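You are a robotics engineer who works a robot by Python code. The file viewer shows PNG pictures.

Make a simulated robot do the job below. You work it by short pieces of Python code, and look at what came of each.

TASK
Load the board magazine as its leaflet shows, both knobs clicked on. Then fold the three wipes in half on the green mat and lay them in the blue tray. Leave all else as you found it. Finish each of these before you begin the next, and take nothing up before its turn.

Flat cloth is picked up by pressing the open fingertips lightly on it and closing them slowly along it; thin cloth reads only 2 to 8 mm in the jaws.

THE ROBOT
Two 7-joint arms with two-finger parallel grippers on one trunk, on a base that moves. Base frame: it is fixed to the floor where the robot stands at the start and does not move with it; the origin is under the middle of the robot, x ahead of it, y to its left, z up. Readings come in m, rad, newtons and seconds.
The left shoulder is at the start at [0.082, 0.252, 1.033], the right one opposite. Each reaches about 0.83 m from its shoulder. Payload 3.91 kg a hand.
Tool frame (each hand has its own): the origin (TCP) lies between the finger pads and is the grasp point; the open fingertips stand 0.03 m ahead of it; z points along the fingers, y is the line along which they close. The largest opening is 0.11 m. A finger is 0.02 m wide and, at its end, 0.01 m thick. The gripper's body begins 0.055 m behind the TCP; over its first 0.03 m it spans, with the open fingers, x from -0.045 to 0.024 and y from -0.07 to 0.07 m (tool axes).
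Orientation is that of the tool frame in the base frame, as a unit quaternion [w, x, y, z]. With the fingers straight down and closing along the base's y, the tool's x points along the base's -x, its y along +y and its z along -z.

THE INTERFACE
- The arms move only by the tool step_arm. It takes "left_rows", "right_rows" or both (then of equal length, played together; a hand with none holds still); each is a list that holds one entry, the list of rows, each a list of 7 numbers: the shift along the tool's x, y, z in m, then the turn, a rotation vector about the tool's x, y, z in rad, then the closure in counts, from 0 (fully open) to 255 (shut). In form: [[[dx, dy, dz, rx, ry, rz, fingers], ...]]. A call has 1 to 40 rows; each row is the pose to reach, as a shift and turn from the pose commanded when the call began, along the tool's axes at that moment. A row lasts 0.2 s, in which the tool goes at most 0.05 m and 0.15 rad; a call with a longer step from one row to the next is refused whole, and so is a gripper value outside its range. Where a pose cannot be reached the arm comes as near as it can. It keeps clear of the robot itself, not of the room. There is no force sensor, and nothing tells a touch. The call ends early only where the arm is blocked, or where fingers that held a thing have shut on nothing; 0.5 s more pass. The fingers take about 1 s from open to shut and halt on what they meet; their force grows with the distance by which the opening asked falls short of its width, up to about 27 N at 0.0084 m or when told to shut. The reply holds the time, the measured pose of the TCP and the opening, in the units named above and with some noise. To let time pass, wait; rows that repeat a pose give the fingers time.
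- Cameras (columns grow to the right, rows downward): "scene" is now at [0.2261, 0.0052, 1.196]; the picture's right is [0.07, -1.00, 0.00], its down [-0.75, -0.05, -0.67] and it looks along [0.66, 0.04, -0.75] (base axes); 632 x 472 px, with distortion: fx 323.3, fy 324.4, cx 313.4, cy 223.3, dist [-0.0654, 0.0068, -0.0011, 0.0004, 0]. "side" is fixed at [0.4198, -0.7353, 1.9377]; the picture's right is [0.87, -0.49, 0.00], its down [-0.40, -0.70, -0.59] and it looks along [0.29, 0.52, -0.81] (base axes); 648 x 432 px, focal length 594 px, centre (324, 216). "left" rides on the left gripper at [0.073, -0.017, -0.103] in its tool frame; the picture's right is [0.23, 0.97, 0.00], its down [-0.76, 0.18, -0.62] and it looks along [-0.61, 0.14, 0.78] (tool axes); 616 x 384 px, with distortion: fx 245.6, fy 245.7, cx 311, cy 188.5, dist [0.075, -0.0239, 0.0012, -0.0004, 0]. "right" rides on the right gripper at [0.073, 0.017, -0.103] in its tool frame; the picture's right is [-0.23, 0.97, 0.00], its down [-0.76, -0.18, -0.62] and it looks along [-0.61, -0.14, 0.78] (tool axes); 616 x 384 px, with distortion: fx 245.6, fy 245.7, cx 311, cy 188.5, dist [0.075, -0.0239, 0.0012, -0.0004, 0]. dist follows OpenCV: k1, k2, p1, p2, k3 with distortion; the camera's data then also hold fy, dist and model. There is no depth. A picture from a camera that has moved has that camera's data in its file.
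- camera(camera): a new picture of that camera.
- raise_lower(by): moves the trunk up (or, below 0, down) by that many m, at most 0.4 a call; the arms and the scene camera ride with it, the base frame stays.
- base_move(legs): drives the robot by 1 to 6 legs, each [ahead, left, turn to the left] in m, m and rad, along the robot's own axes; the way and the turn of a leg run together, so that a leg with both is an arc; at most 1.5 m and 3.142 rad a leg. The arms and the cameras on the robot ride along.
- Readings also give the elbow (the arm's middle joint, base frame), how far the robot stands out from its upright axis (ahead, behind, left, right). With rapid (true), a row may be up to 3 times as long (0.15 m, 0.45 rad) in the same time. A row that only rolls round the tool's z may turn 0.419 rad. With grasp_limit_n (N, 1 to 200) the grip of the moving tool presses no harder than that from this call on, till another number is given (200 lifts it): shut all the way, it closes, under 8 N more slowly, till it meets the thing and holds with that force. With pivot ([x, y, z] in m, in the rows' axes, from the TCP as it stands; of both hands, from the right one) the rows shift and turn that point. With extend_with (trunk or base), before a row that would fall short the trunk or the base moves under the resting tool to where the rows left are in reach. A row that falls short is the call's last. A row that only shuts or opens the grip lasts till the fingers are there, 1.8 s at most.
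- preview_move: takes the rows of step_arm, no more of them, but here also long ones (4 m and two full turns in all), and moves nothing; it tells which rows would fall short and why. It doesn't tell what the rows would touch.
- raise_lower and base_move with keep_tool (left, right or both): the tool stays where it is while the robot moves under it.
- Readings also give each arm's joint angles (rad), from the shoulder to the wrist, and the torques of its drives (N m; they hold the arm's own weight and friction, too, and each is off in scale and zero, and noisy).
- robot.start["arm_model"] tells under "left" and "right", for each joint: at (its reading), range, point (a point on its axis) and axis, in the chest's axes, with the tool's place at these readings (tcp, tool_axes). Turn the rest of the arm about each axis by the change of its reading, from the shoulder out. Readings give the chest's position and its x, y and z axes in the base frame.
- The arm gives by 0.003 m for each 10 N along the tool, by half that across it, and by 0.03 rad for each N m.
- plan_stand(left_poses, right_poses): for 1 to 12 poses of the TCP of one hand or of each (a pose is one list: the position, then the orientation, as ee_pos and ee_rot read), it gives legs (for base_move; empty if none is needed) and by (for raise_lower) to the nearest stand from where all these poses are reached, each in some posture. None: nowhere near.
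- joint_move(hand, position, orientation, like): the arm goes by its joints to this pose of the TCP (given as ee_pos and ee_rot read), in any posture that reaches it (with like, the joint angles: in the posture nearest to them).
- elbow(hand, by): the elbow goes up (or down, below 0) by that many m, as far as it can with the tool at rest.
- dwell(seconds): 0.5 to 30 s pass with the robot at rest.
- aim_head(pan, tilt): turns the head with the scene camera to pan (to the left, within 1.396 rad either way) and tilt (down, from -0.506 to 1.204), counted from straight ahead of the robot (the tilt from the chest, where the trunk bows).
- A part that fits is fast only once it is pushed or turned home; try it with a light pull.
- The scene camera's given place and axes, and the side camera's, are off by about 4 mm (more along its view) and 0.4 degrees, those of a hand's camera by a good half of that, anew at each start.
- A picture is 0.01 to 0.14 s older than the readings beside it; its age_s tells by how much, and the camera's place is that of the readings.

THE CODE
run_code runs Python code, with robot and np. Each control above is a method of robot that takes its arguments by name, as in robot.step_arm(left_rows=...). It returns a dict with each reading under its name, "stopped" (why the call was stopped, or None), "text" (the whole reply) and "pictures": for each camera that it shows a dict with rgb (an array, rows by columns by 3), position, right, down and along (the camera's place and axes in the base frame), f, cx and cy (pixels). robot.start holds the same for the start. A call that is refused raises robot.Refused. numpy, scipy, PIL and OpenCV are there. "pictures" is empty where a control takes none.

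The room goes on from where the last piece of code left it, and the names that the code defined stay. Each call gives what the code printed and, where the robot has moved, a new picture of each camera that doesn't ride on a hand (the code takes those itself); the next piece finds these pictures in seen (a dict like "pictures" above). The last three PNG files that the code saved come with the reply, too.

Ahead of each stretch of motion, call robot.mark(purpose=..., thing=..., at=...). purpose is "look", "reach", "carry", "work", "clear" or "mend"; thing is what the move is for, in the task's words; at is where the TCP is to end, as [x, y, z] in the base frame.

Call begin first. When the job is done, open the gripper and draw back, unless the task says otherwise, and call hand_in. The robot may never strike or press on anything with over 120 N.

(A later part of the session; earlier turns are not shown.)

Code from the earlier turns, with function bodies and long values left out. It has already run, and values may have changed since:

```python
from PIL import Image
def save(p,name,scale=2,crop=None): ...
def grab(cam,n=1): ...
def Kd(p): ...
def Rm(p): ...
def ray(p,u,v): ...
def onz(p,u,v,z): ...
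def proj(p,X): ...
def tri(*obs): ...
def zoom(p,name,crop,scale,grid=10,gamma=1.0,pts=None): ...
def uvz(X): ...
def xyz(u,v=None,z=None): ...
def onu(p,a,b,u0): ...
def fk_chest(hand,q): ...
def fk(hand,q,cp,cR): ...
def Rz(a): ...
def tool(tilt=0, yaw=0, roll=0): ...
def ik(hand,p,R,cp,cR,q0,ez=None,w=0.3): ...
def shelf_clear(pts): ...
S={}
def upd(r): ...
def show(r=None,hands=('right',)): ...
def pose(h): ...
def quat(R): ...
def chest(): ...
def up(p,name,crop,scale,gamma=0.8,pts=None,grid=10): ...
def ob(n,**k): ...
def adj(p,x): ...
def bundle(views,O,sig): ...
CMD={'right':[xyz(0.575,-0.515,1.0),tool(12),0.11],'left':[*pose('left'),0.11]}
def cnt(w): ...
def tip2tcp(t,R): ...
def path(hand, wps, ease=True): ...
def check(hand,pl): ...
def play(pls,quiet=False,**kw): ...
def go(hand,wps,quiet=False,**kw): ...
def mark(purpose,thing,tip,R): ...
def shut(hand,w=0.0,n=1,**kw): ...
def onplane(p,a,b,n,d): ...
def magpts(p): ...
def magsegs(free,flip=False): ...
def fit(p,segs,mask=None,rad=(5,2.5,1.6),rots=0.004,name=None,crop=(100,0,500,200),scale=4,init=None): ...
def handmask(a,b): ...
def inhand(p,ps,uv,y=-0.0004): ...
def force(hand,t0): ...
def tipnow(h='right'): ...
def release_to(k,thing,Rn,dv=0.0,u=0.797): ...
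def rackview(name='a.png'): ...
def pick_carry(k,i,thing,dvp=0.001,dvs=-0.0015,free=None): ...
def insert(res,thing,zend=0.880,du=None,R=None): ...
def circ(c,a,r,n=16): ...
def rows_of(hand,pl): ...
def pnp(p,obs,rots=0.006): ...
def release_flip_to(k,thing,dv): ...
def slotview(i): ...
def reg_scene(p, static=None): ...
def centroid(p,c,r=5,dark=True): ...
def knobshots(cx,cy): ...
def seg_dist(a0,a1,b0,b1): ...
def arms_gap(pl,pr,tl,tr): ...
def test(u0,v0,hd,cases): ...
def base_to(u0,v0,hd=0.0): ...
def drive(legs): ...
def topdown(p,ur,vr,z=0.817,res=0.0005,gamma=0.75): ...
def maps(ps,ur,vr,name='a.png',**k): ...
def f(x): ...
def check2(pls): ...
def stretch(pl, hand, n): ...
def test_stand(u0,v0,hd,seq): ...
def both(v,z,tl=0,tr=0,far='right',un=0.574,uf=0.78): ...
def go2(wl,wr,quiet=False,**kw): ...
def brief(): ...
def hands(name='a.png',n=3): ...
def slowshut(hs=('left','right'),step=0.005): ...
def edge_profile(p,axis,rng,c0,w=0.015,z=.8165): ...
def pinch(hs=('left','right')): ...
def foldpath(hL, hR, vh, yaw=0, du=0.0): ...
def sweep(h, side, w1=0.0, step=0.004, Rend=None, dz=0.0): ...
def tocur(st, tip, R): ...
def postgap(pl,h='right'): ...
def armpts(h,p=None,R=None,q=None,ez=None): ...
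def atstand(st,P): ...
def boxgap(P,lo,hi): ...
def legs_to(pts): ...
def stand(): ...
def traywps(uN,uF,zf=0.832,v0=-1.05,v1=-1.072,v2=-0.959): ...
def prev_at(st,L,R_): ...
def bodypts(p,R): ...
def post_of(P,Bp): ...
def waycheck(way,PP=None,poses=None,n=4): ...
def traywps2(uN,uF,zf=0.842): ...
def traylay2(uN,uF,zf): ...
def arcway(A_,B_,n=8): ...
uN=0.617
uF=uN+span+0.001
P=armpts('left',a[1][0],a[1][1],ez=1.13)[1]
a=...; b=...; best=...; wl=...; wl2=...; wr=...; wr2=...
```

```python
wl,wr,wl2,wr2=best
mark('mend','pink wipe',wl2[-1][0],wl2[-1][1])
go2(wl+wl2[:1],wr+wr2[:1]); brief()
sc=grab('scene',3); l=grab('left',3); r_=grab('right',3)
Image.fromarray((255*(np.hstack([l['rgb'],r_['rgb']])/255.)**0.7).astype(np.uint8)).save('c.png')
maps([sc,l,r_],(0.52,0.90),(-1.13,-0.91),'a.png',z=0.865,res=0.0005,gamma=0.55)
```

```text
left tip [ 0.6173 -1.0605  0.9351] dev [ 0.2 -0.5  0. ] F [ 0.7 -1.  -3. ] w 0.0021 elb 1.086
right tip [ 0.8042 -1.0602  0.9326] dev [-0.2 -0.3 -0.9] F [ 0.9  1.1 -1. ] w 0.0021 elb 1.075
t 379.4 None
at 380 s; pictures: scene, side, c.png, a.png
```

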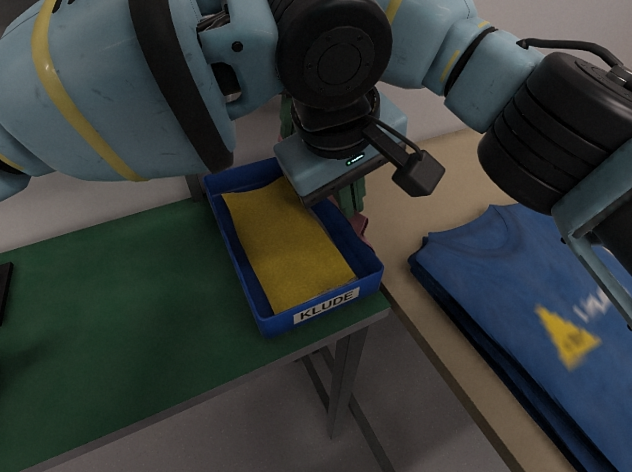

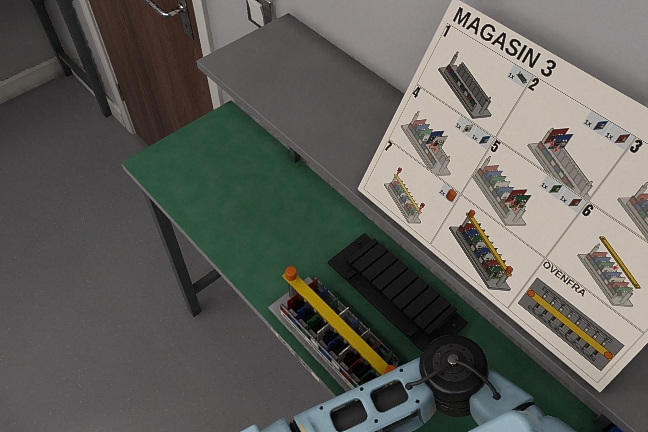

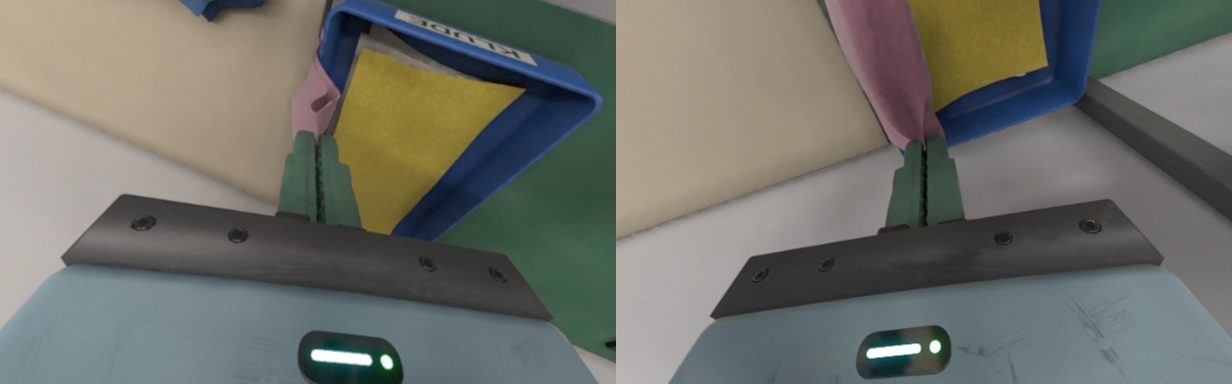

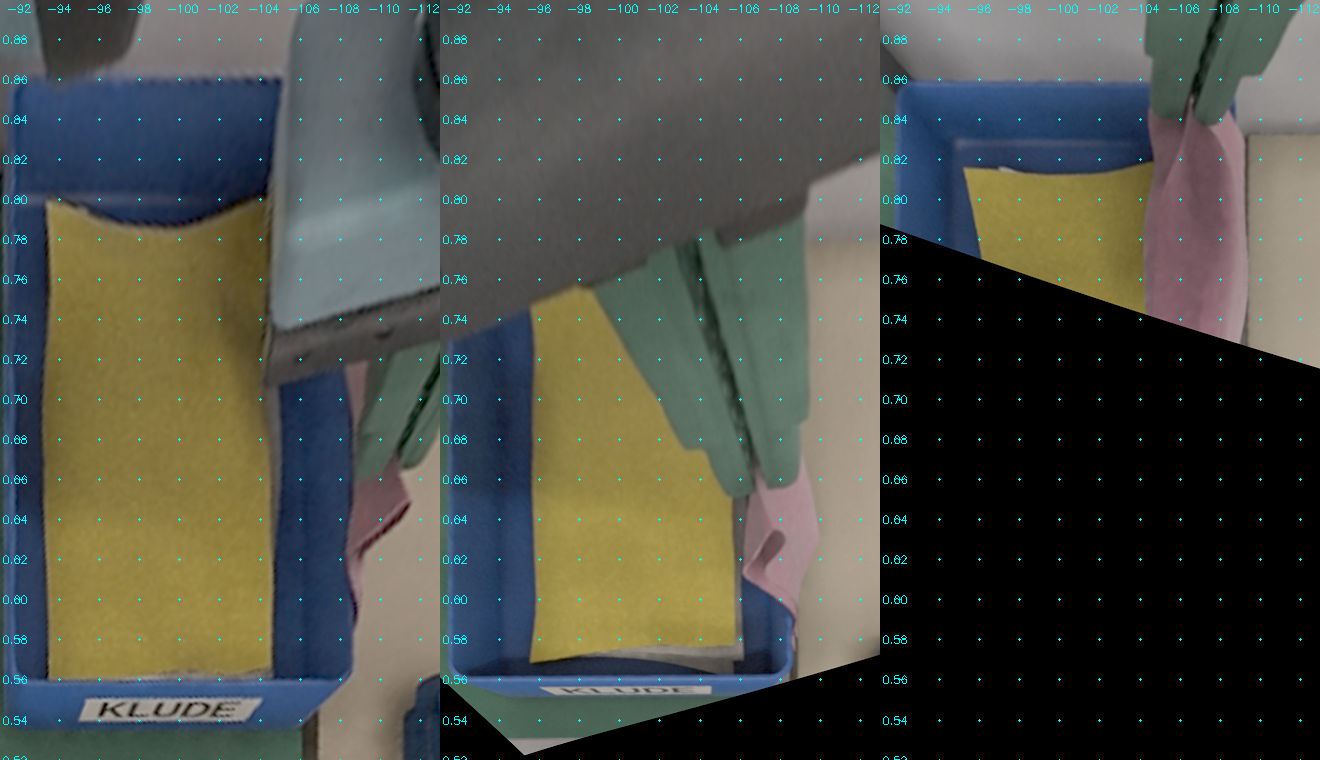

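```python
a=path('left',wl2[1:]); b=path('right',wr2[1:]); print(len(a),len(b),postgap(b))
if len(a)==len(b) and check2({'left':a,'right':b}) and postgap(b)>0.008:
    mark('carry','pink wipe',wl2[-1][0],wl2[-1][1])
    play({'left':a,'right':b},quiet=True); brief()
    sc=grab('scene',3); l=grab('left',3); r_=grab('right',3)
    Image.fromarray((255*(np.hstack([l['rgb'],r_['rgb']])/255.)**0.7).astype(np.uint8)).save('c.png')
    maps([sc,l,r_],(0.52,0.90),(-1.11,-0.89),'a.png',z=0.832,res=0.0005,gamma=0.55)
```

```text
9 9 0.014
rows 9 gap -0.014 shelf 0.057 err 0.0 | every row is in reach
left tip [ 0.6176 -0.9552  0.8435] dev [ 0.5 -0.2 -0.5] F [ 1.5 -0.6 -1. ] w 0.0021 elb 1.054
right tip [ 0.8044 -0.9572  0.8468] dev [ 0.1 -0.1 -0.2] F [-1.9 -0.7  1.2] w 0.0021 elb 1.033
t 381.7 None
at 382 s; pictures: scene, side, c.png, a.png
```

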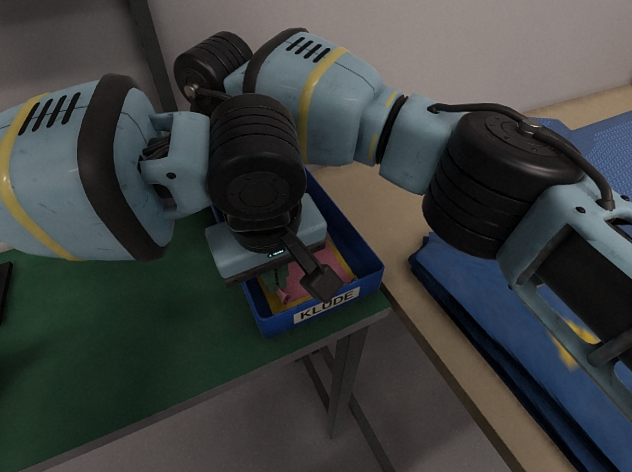

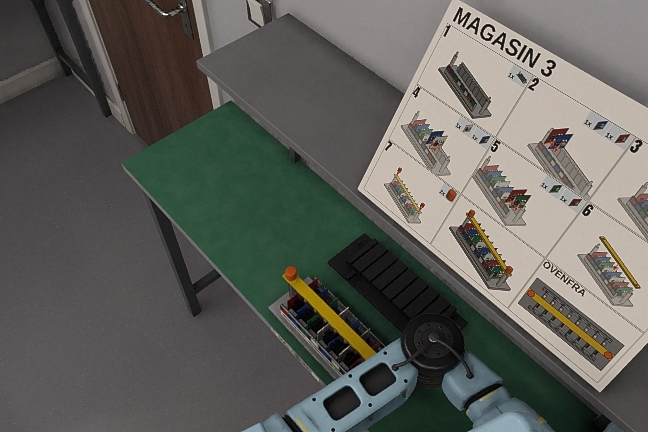

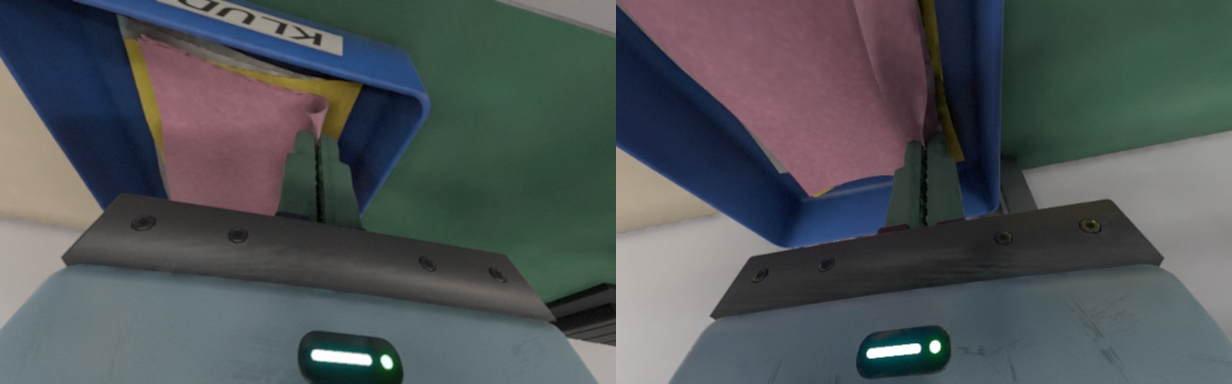

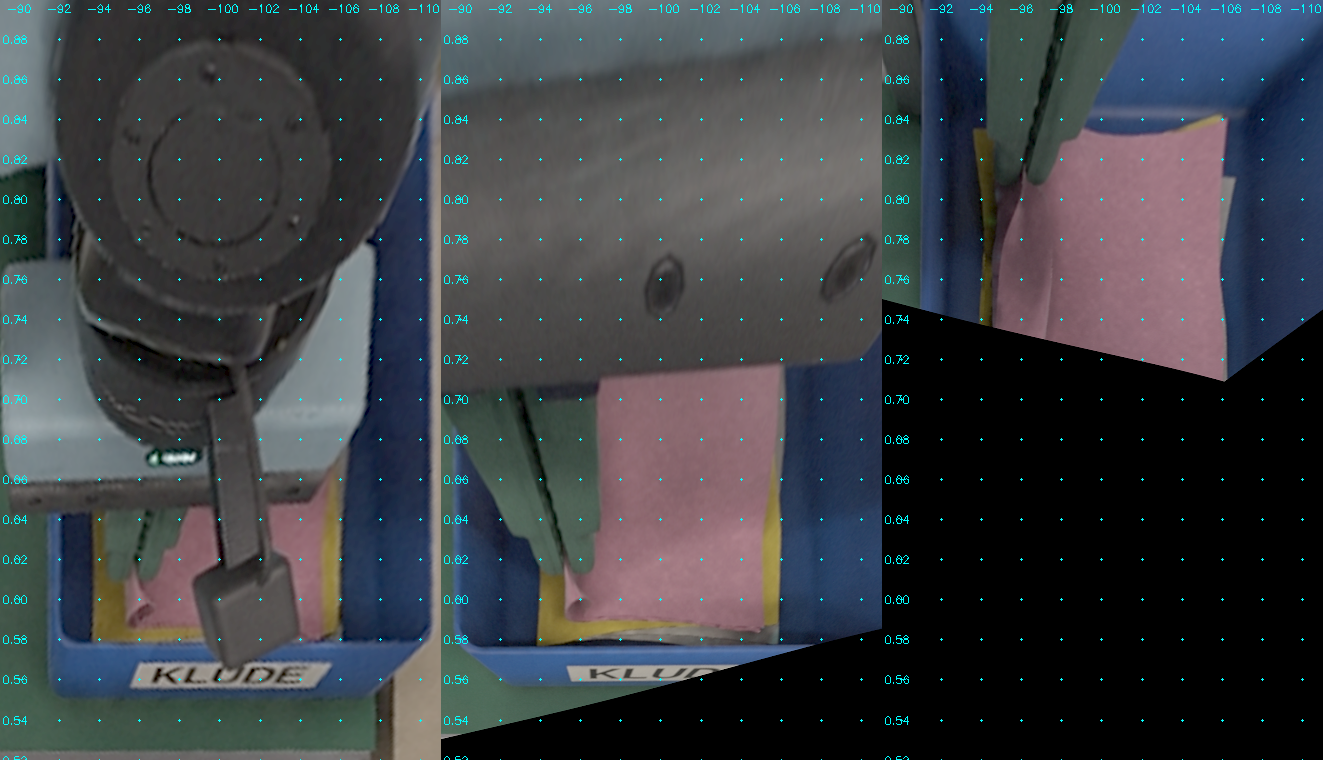

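```python
wl=[((uN-0.0015,-0.950,0.843),tool(10,0,-14),None,0.02)]
wr=[((uF+0.001,-0.951,0.847),tool(10,0,-4),None,0.02)]
a=path('left',wl); b=path('right',wr); n=3; a=stretch(a,'left',n); b=stretch(b,'right',n); print(postgap(b))
if check2({'left':a,'right':b}) and postgap(b)>0.006:
    mark('carry','pink wipe',wl[-1][0],wl[-1][1])
    play({'left':a,'right':b},quiet=True); brief()
    sc=grab('scene',3); l=grab('left',3); r_=grab('right',3)
    Image.fromarray((255*(np.hstack([l['rgb'],r_['rgb']])/255.)**0.7).astype(np.uint8)).save('c.png')
    maps([sc,l,r_],(0.52,0.90),(-1.11,-0.89),'a.png',z=0.835,res=0.0005,gamma=0.55)
```

```text
0.013
rows 3 gap -0.005 shelf 0.098 err 0.0 | every row is in reach
left tip [ 0.6159 -0.9488  0.8432] dev [0.4 1.  0.2] F [ 2.4 -0.6 -0.2] w 0.0021 elb 1.041
right tip [ 0.8049 -0.9514  0.8465] dev [-0.4 -0.5 -0.5] F [-1.8  0.4  1.6] w 0.0021 elb 1.039
t 383.4 None
at 383 s; pictures: scene, side, c.png, a.png
```

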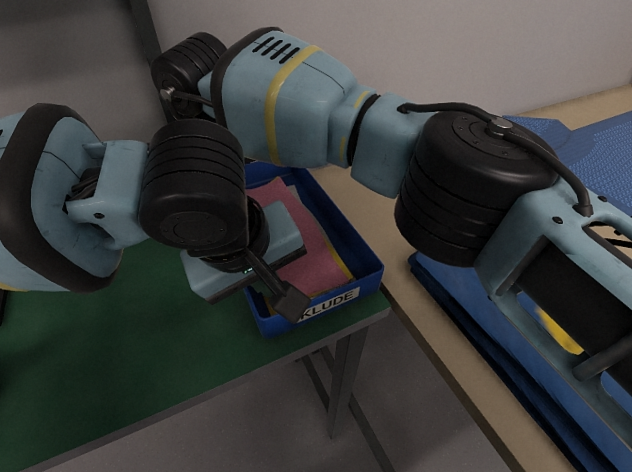

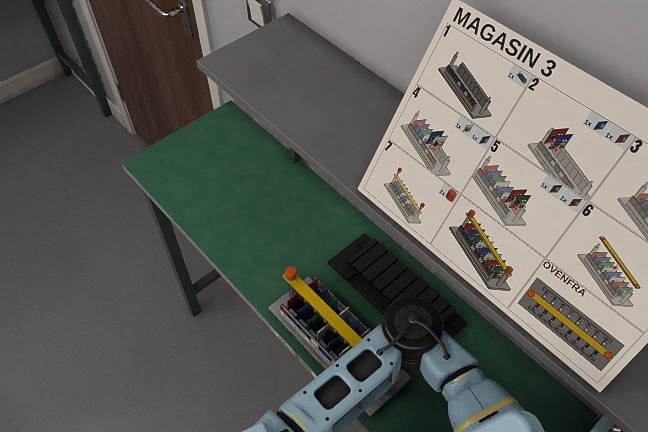

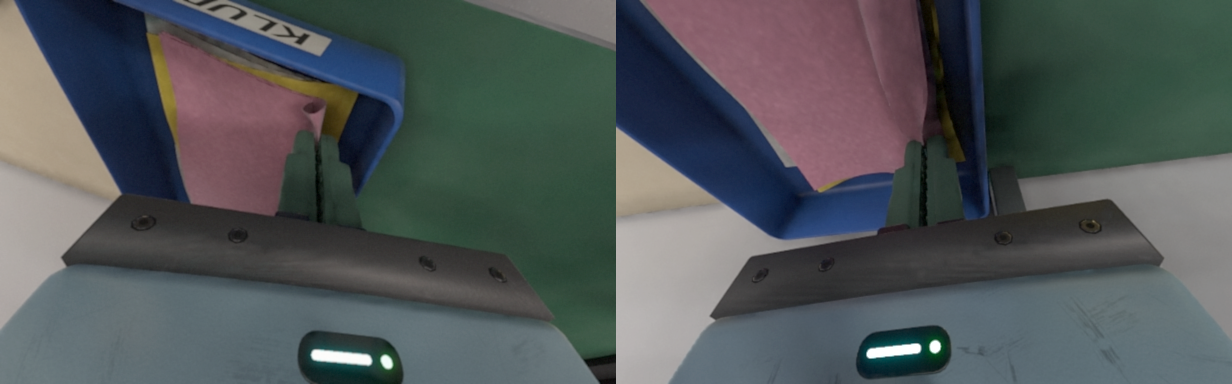

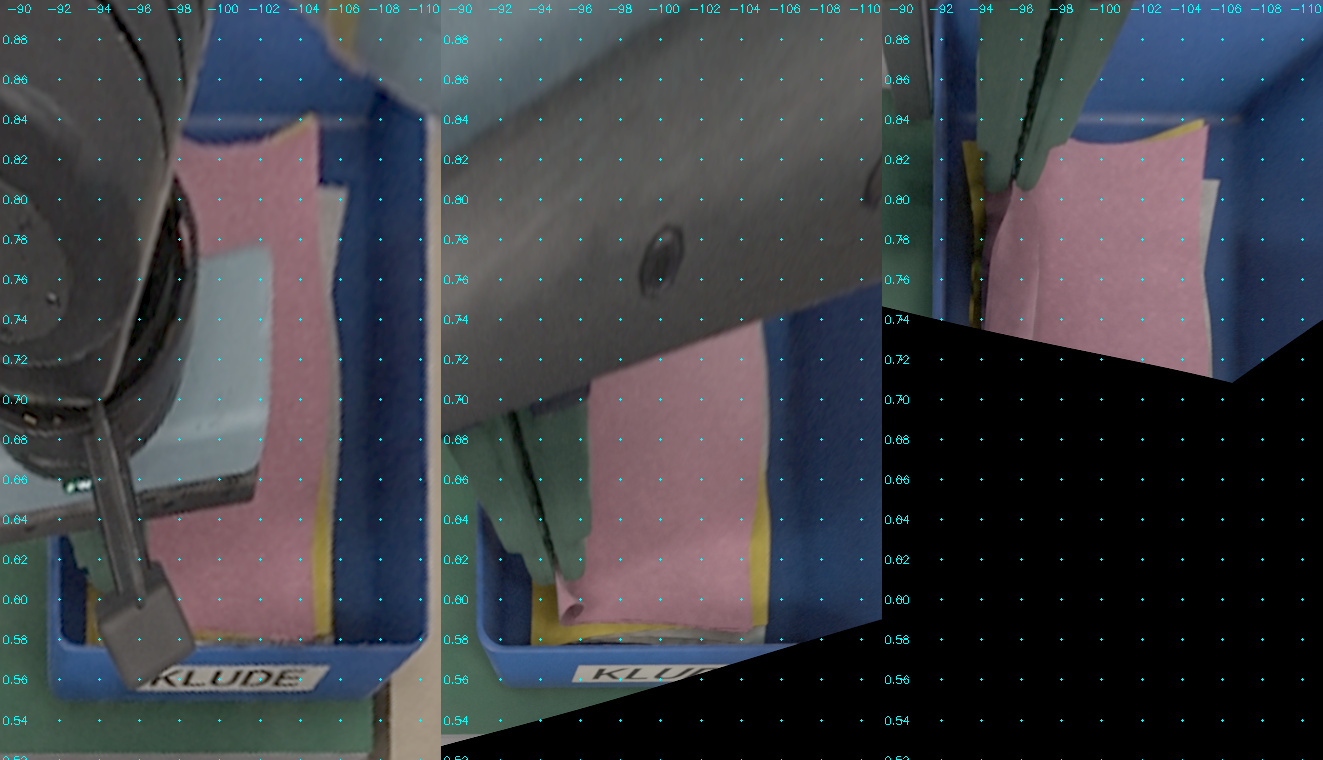

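```python
wl=[((uN-0.001,-0.956,0.844),tool(10,0,-10),0.018,0.05),((uN-0.001,-0.956,0.848),None,None,0.05),((uN-0.003,-0.956,0.885),tool(10,0,-6),0.022,0.07)]
wr=[((uF,-0.957,0.848),tool(10,0,-1),0.018,0.05),((uF,-0.957,0.852),None,None,0.05),((uF-0.004,-0.958,0.888),tool(10,0,2),0.022,0.07)]
a=path('left',wl); b=path('right',wr); print(len(a),len(b),postgap(b))
if check2({'left':a,'right':b}) and postgap(b)>0.006:
    mark('clear','pink wipe',wl[-1][0],wl[-1][1])
    play({'left':a,'right':b},quiet=True); brief()
    sc=grab('scene',3); l=grab('left',3); r_=grab('right',3)
    Image.fromarray((255*(np.hstack([l['rgb'],r_['rgb']])/255.)**0.7).astype(np.uint8)).save('c.png')
    maps([sc,l,r_],(0.52,0.90),(-1.11,-0.89),'a.png',z=0.835,res=0.0005,gamma=0.55)
    hands('b.png');
```

```text
5 5 0.011
rows 5 gap 0.001 shelf 0.066 err 0.0 | every row is in reach
left tip [ 0.6136 -0.9549  0.8843] dev [-0.5  1.2 -0.7] F [ 0.2 -0.1 -0.3] w 0.0221 elb 1.077
right tip [ 0.8011 -0.9581  0.8879] dev [ 0.8 -0.1 -0.1] F [-1.1  0.1  0.9] w 0.0209 elb 1.056
t 385.0 None
at 385 s; pictures: scene, side, c.png, a.png, b.png
```

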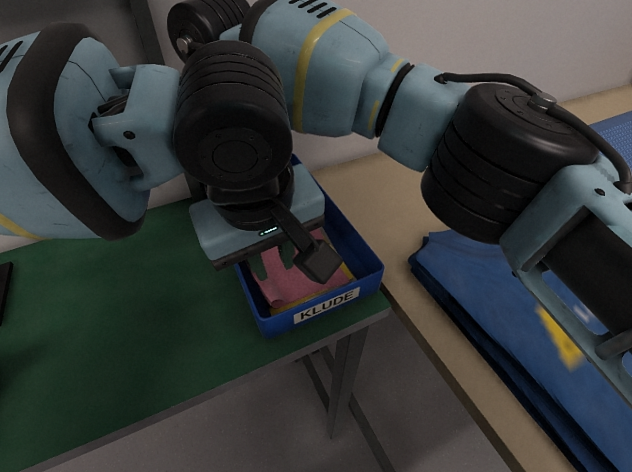

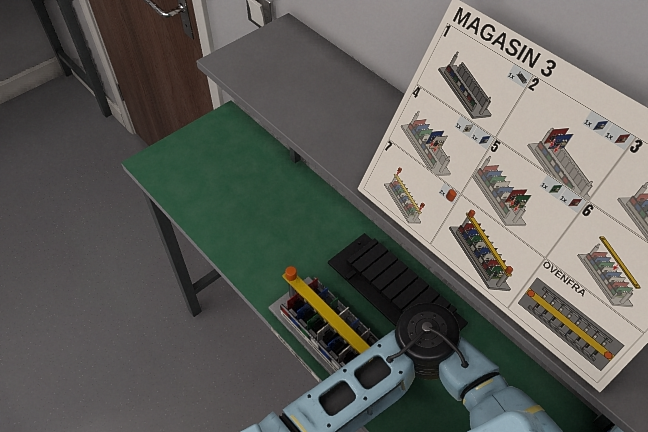

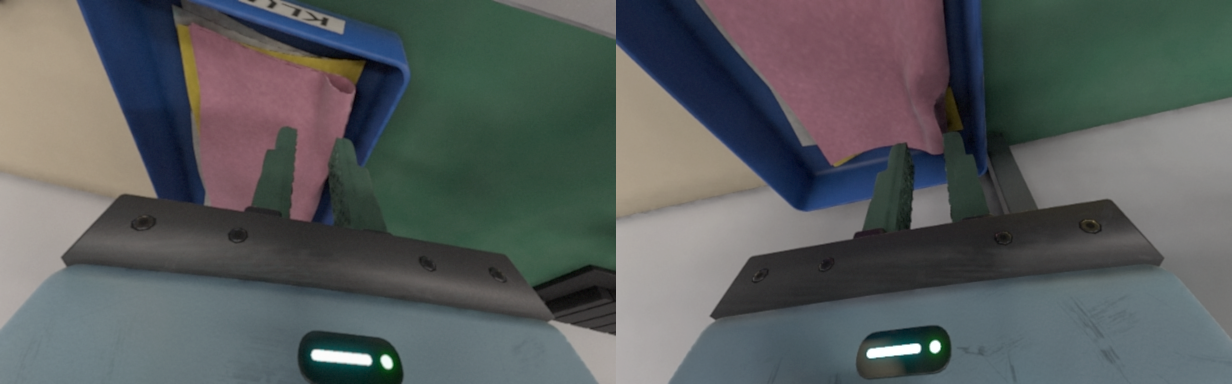

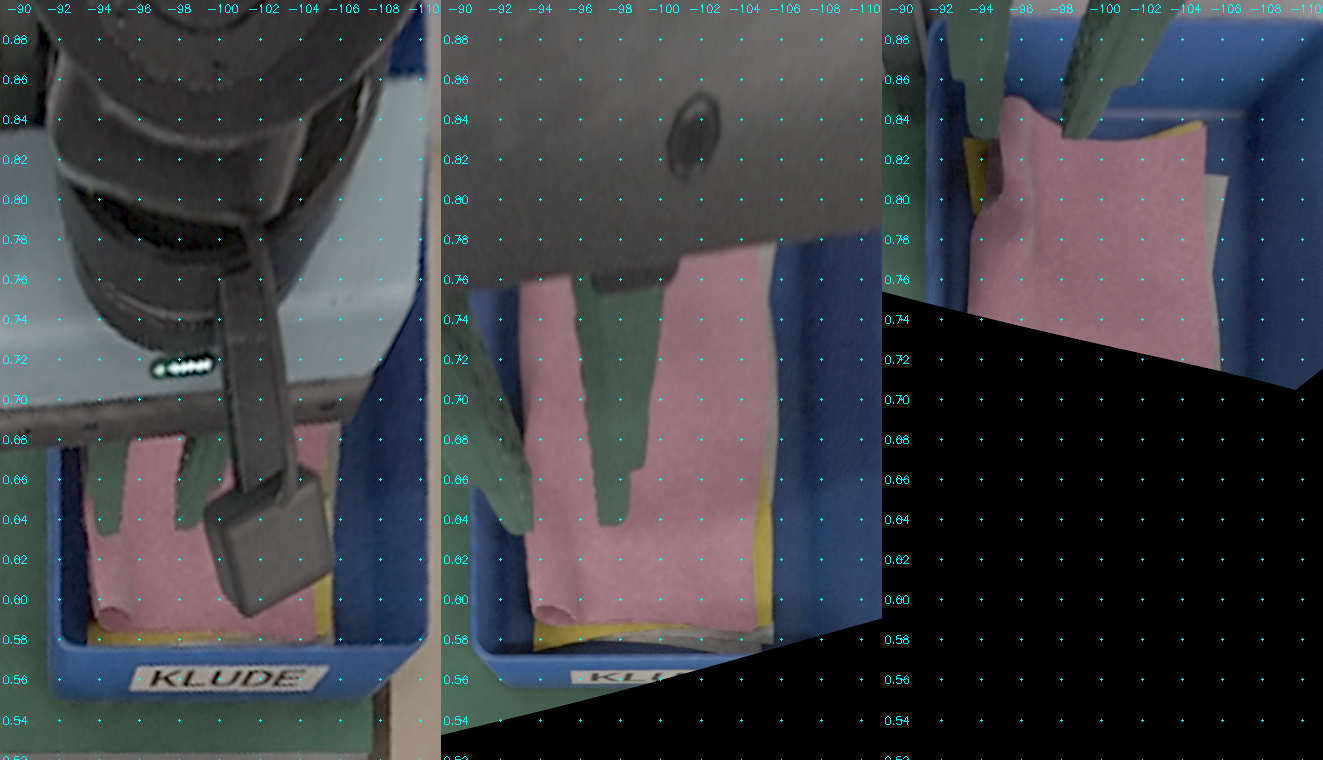

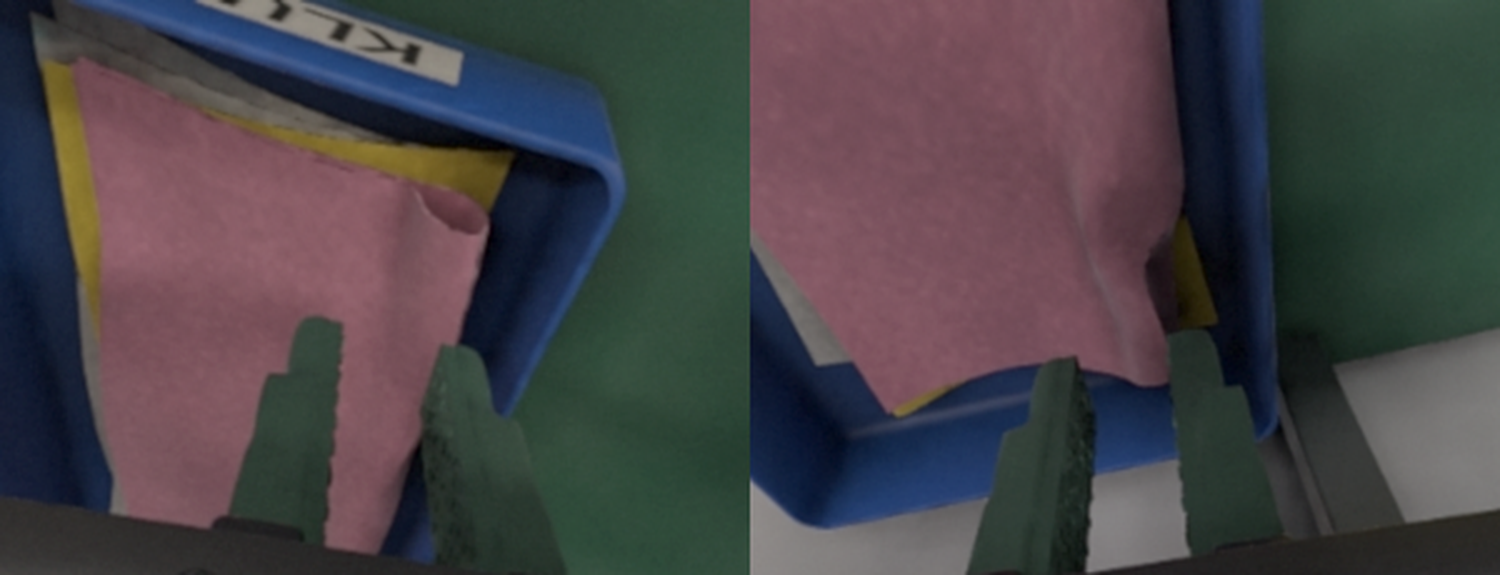

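```python
wl=[((0.60,-0.945,0.915),tool(10,-5,-6),0.04,0.1),((0.53,-0.86,0.96),tool(10,-14,-6),0.08,0.14)]
wr=[((0.79,-0.975,0.915),tool(10,-5,5),0.04,0.1),((0.70,-1.09,0.96),tool(10,-16,10),0.08,0.19)]
a=path('left',wl); b=path('right',wr); print(len(a),len(b),postgap(b))
if check2({'left':a,'right':b}) and postgap(b)>0.006:
    mark('clear','pink wipe',wr[-1][0],wr[-1][1])
    play({'left':a,'right':b},quiet=True); brief()
    sc=grab('scene',6); l=grab('left',6); r_=grab('right',6)
    Image.fromarray((255*(np.hstack([l['rgb'],r_['rgb']])/255.)**0.7).astype(np.uint8)).save('c.png')
    maps([sc,l,r_],(0.52,0.90),(-1.11,-0.89),'a.png',z=0.835,res=0.0005,gamma=0.55)
    zoom(sc,'b.png',(190,140,400,350),5,10,0.6)
```

```text
7 7 0.018
rows 7 gap 0.02 shelf 0.054 err 0.0 | every row is in reach
left tip [ 0.5293 -0.86    0.9605] dev [-0.7  0.1  0.5] F [-1.9  5.2  8. ] w 0.0798 elb 1.117
right tip [ 0.7003 -1.0906  0.96  ] dev [ 0.4 -0.5  0. ] F [-2.7 -1.1  1.1] w 0.0803 elb 1.059
t 387.5 None
at 388 s; pictures: scene, side, c.png, a.png, b.png
```

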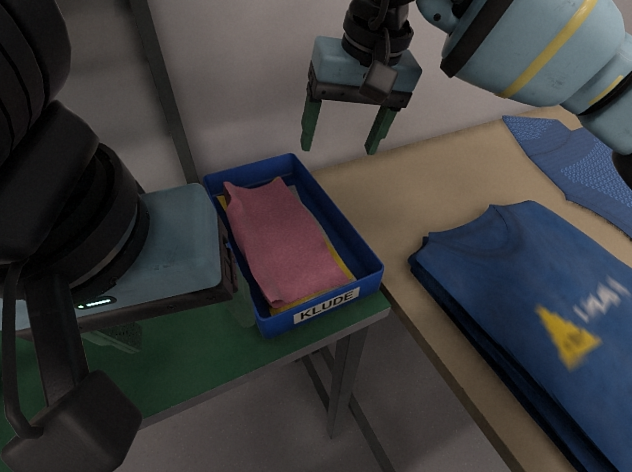

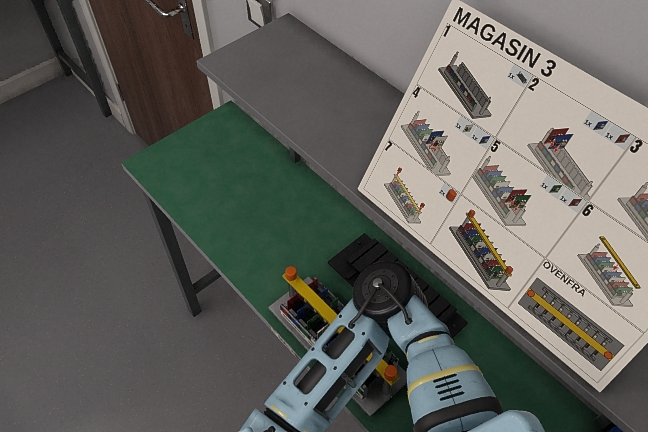

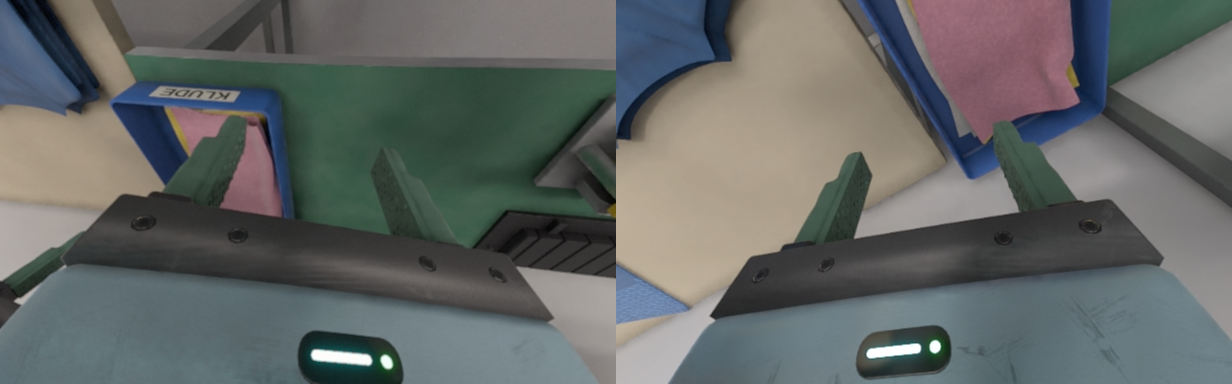

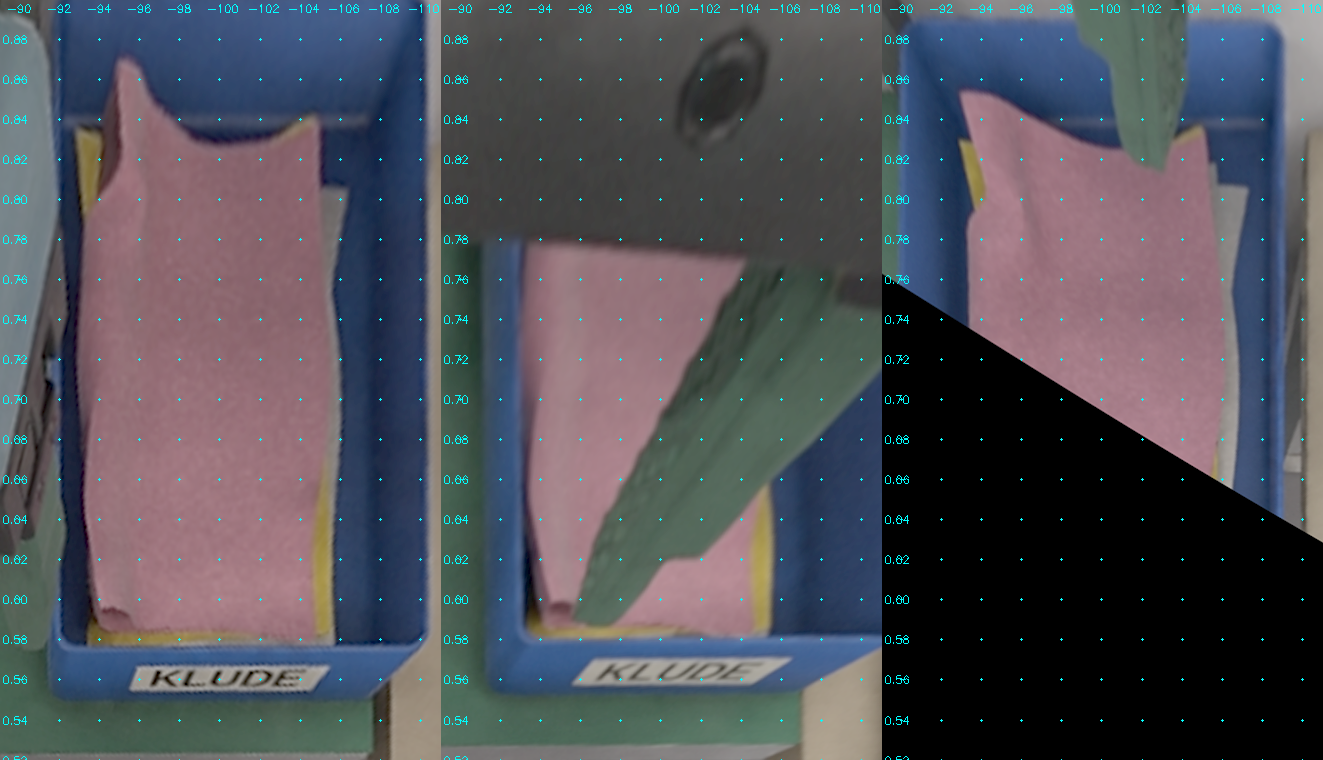

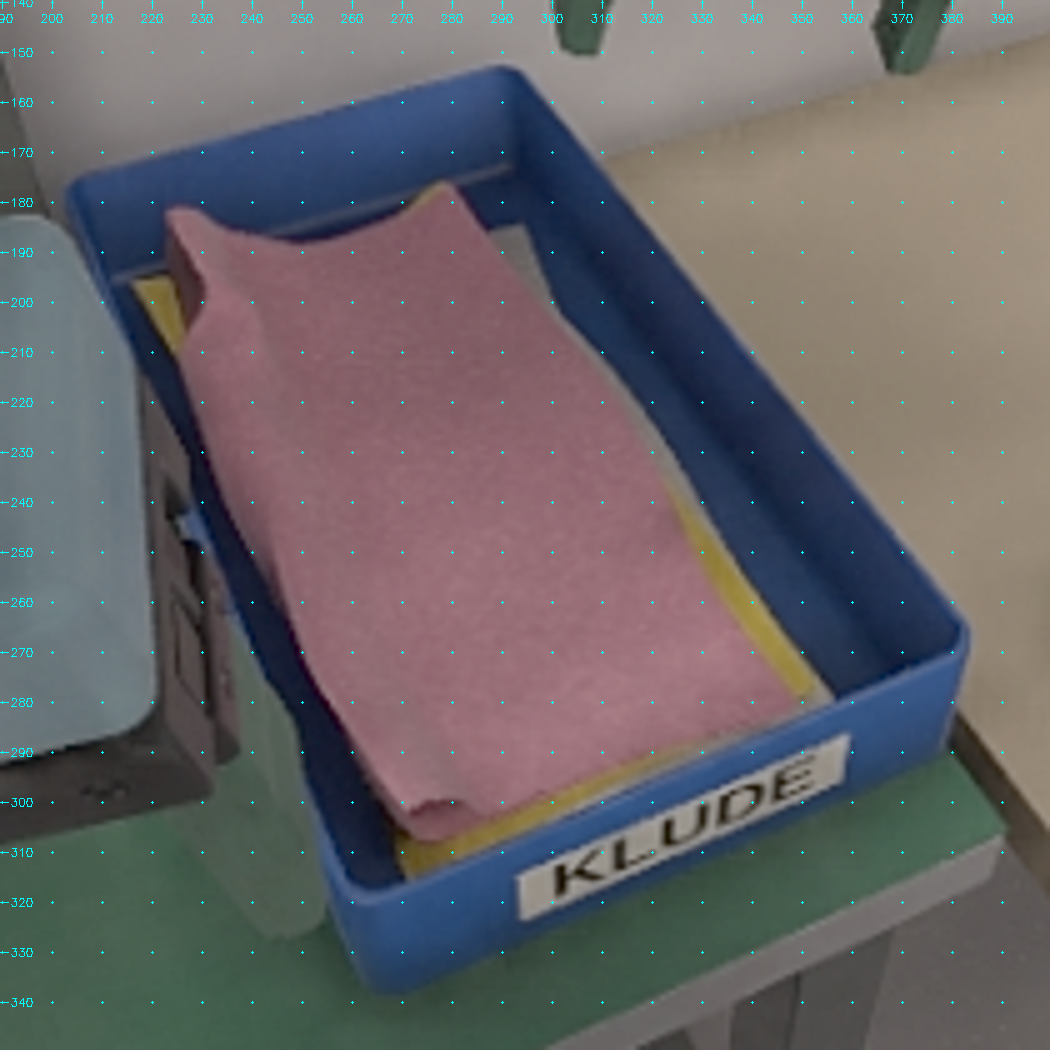

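```python
zoom(r_,'a.png',(330,0,500,170),6,10,0.6)
for n,o in {'peak':((sc,223.5,181.5),(r_,463,102)),'farR':((sc,279,176.5),(r_,367,143)),'mid far':((sc,250,187.5),(r_,415,115))}.items():
    X,e=tri(*o); print(n,uvz(X).round(4),np.round(e,4))
```

```text
peak [ 0.8254 -0.9457  0.8657] [0.0015 0.0015]
farR [ 0.8392 -1.049   0.833 ] [0.0018 0.0018]
mid far [ 0.8284 -0.9876  0.839 ] [0.0013 0.0013]
at 388 s; pictures: a.png
```

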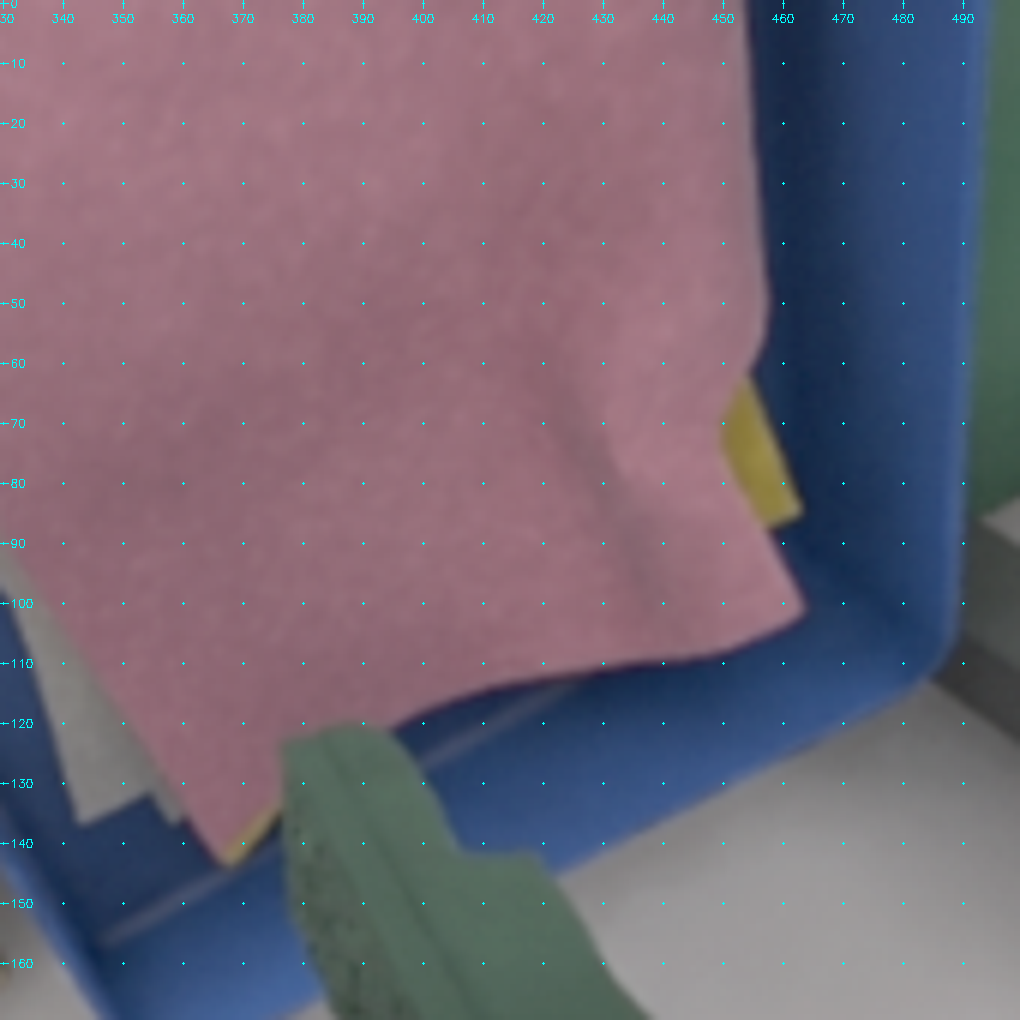

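```python
Rp=tool(17,0,8)
wr=[((0.795,-0.995,0.885),tool(16,-3,8),0.0,0.15),((0.812,-0.978,0.859),Rp,None,0.08),((0.812,-0.952,0.856),None,None,0.05),((0.812,-0.947,0.843),None,None,0.035)]
b=path('right',wr); a=[tuple(CMD['left'])]*len(b); print(len(b),postgap(b))
if check2({'left':a,'right':b}) and postgap(b)>0.008:
    mark('work','pink wipe',wr[-1][0],Rp)
    play({'right':b},quiet=True); brief()
    if not S['stopped']:
        go('right',[((0.811,-0.949,0.875),None,None,0.08),((0.79,-0.99,0.92),tool(14,-4,9),0.03,0.12)],quiet=True); brief()
    sc=grab('scene',6); r_=grab('right',6)
    maps([sc,r_],(0.52,0.90),(-1.11,-0.89),'a.png',z=0.835,res=0.0005,gamma=0.55)
    zoom(sc,'b.png',(190,140,400,350),5,10,0.6)
```

```text
14 0.015
rows 14 gap 0.122 shelf 0.05 err 0.0 | every row is in reach
left tip [ 0.5293 -0.86    0.9605] dev [-0.7  0.1  0.5] F [-2.8  4.9  8.7] w 0.0798 elb 1.117
right tip [ 0.8118 -0.9471  0.843 ] dev [-0.2 -0.1 -0. ] F [ 0.6 -0.5  0. ] w 0.0 elb 1.016
t 390.8 None
left tip [ 0.5293 -0.8599  0.9605] dev [-0.7  0.2  0.5] F [-3.   5.8  9.5] w 0.0798 elb 1.117
right tip [ 0.7903 -0.9903  0.92  ] dev [ 0.4 -0.3  0. ] F [-0.1 -1.1 -0.2] w 0.0301 elb 1.054
t 392.4 None
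at 392 s; pictures: scene, side, a.png, b.png
```

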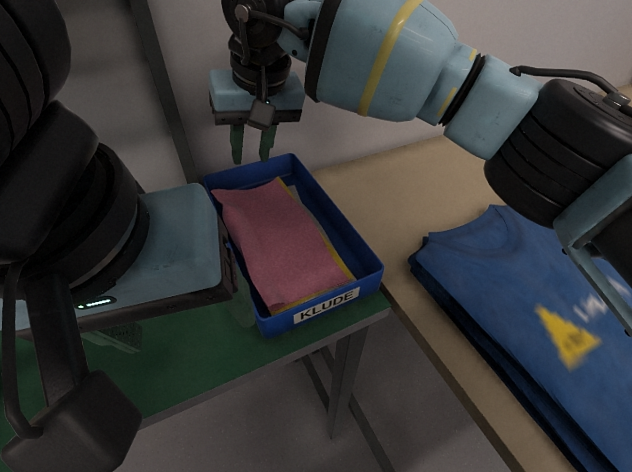

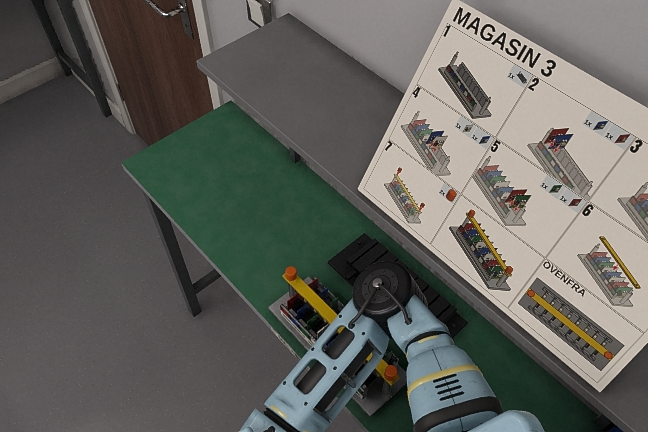

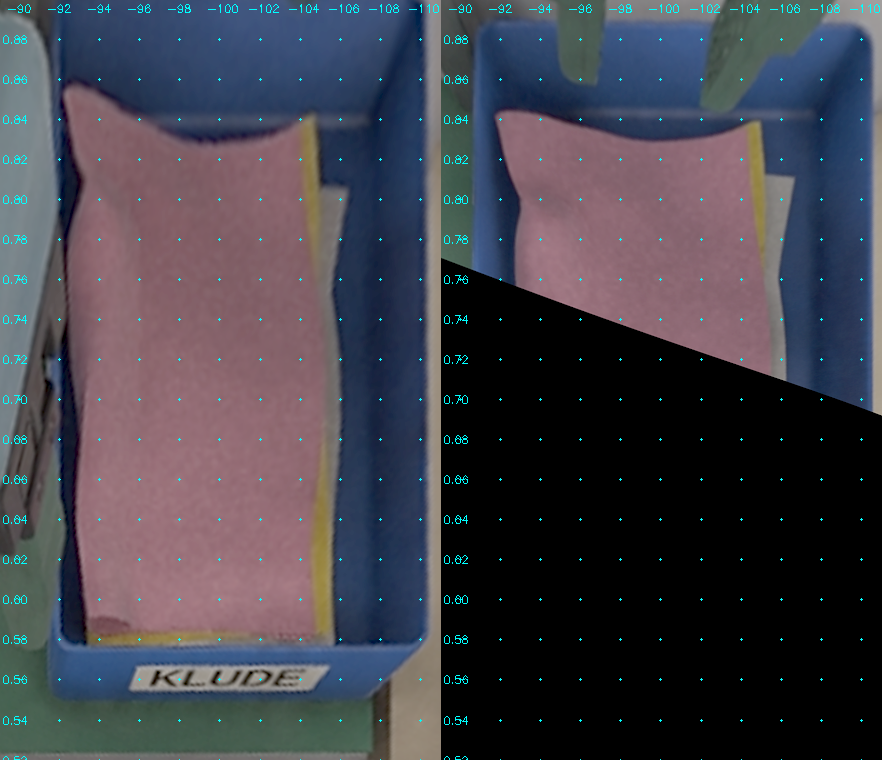

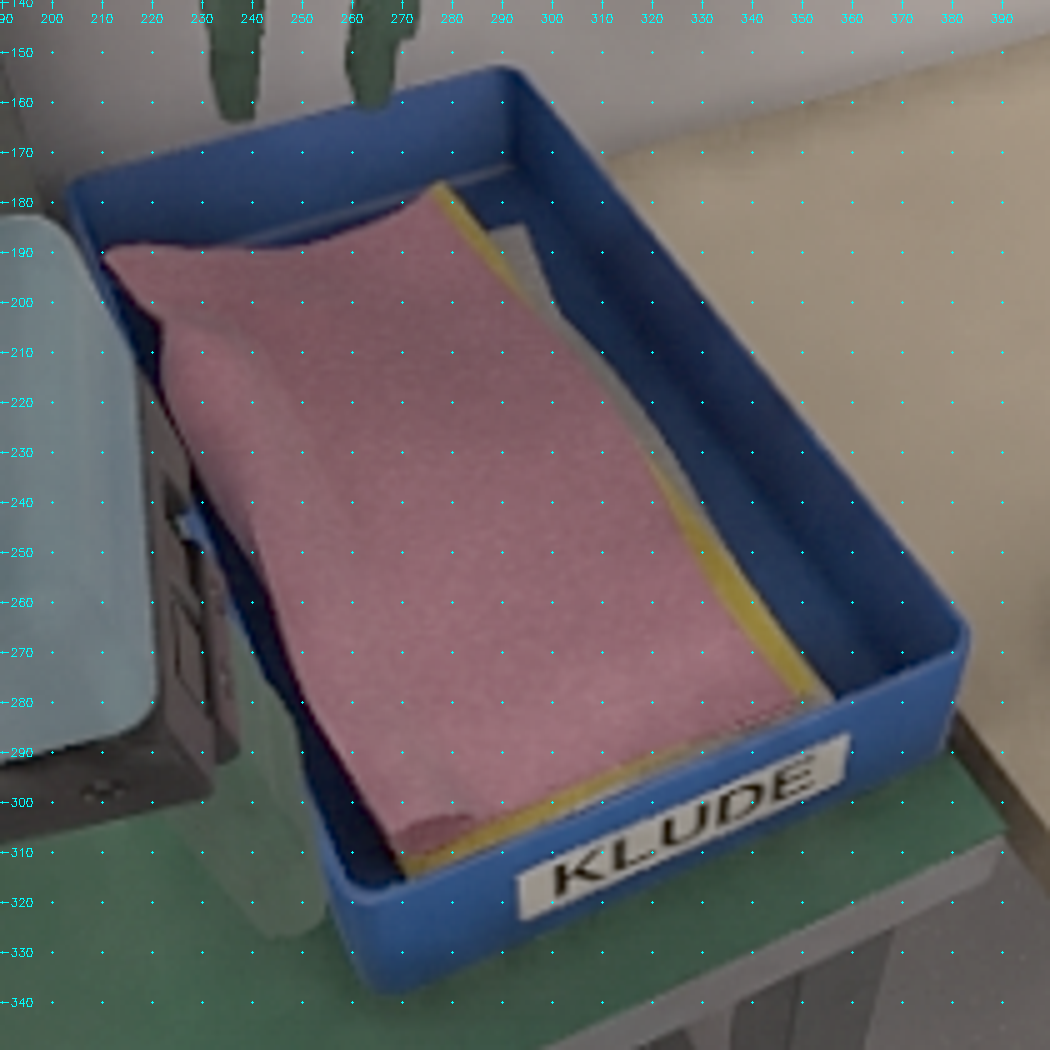

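```python
wr=[((0.74,-1.05,0.96),tool(10,-14,10),0.108,0.13)]
wl=[((0.525,-0.86,0.96),None,0.108,0.05)]
a=path('left',wl); b=path('right',wr)
SE=(-0.11,-0.74,-16)
if check2({'left':a,'right':b}):
    mark('clear','pink wipe',(0.47,-0.975,0.96),wr[0][1])
    play({'left':a,'right':b},quiet=True)
    wc=waycheck([stand(),SE]); print(wc)
    if min(wc.values())>0.012:
        drive(legs_to([SE]))
        for h in CMD: CMD[h][:2]=pose(h)
    brief()
    sc=grab('scene',6); sd=grab('side',6); l=grab('left',6); r_=grab('right',6)
    zoom(sd,'a.png',(250,220,480,432),5,0,0.7)
    Image.fromarray((255*(np.hstack([l['rgb'],r_['rgb']])/255.)**0.7).astype(np.uint8)).save('c.png')
    Image.fromarray((255*(sc['rgb']/255.)**0.7).astype(np.uint8)).resize((1264,944),Image.LANCZOS).save('b.png')
```

```text
rows 4 gap 0.17 shelf 0.05 err 0.0 | every row is in reach
{'shelfL': 0.035, 'shelfR': 0.07, 'magL': 0.098, 'magR': 0.431, 'post': 0.111}
stopped None base [-0.112 -0.743  0.   ] -15.88
right dev [ 3.   2.7 -0.2] [ 0.47  -0.975  0.96 ]
left dev [2.2 2.4 0.4] [ 0.254 -0.786  0.96 ]
left tip [ 0.2565 -0.7838  0.9604] dev [0. 0. 0.] F [-3.8  5.9 10.3] w 0.1079 elb 1.119
right tip [ 0.4728 -0.9728  0.9598] dev [0. 0. 0.] F [-1.1 -0.6  0.1] w 0.1081 elb 1.067
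t 395.9 None
at 396 s; pictures: scene, side, a.png, c.png, b.png
```

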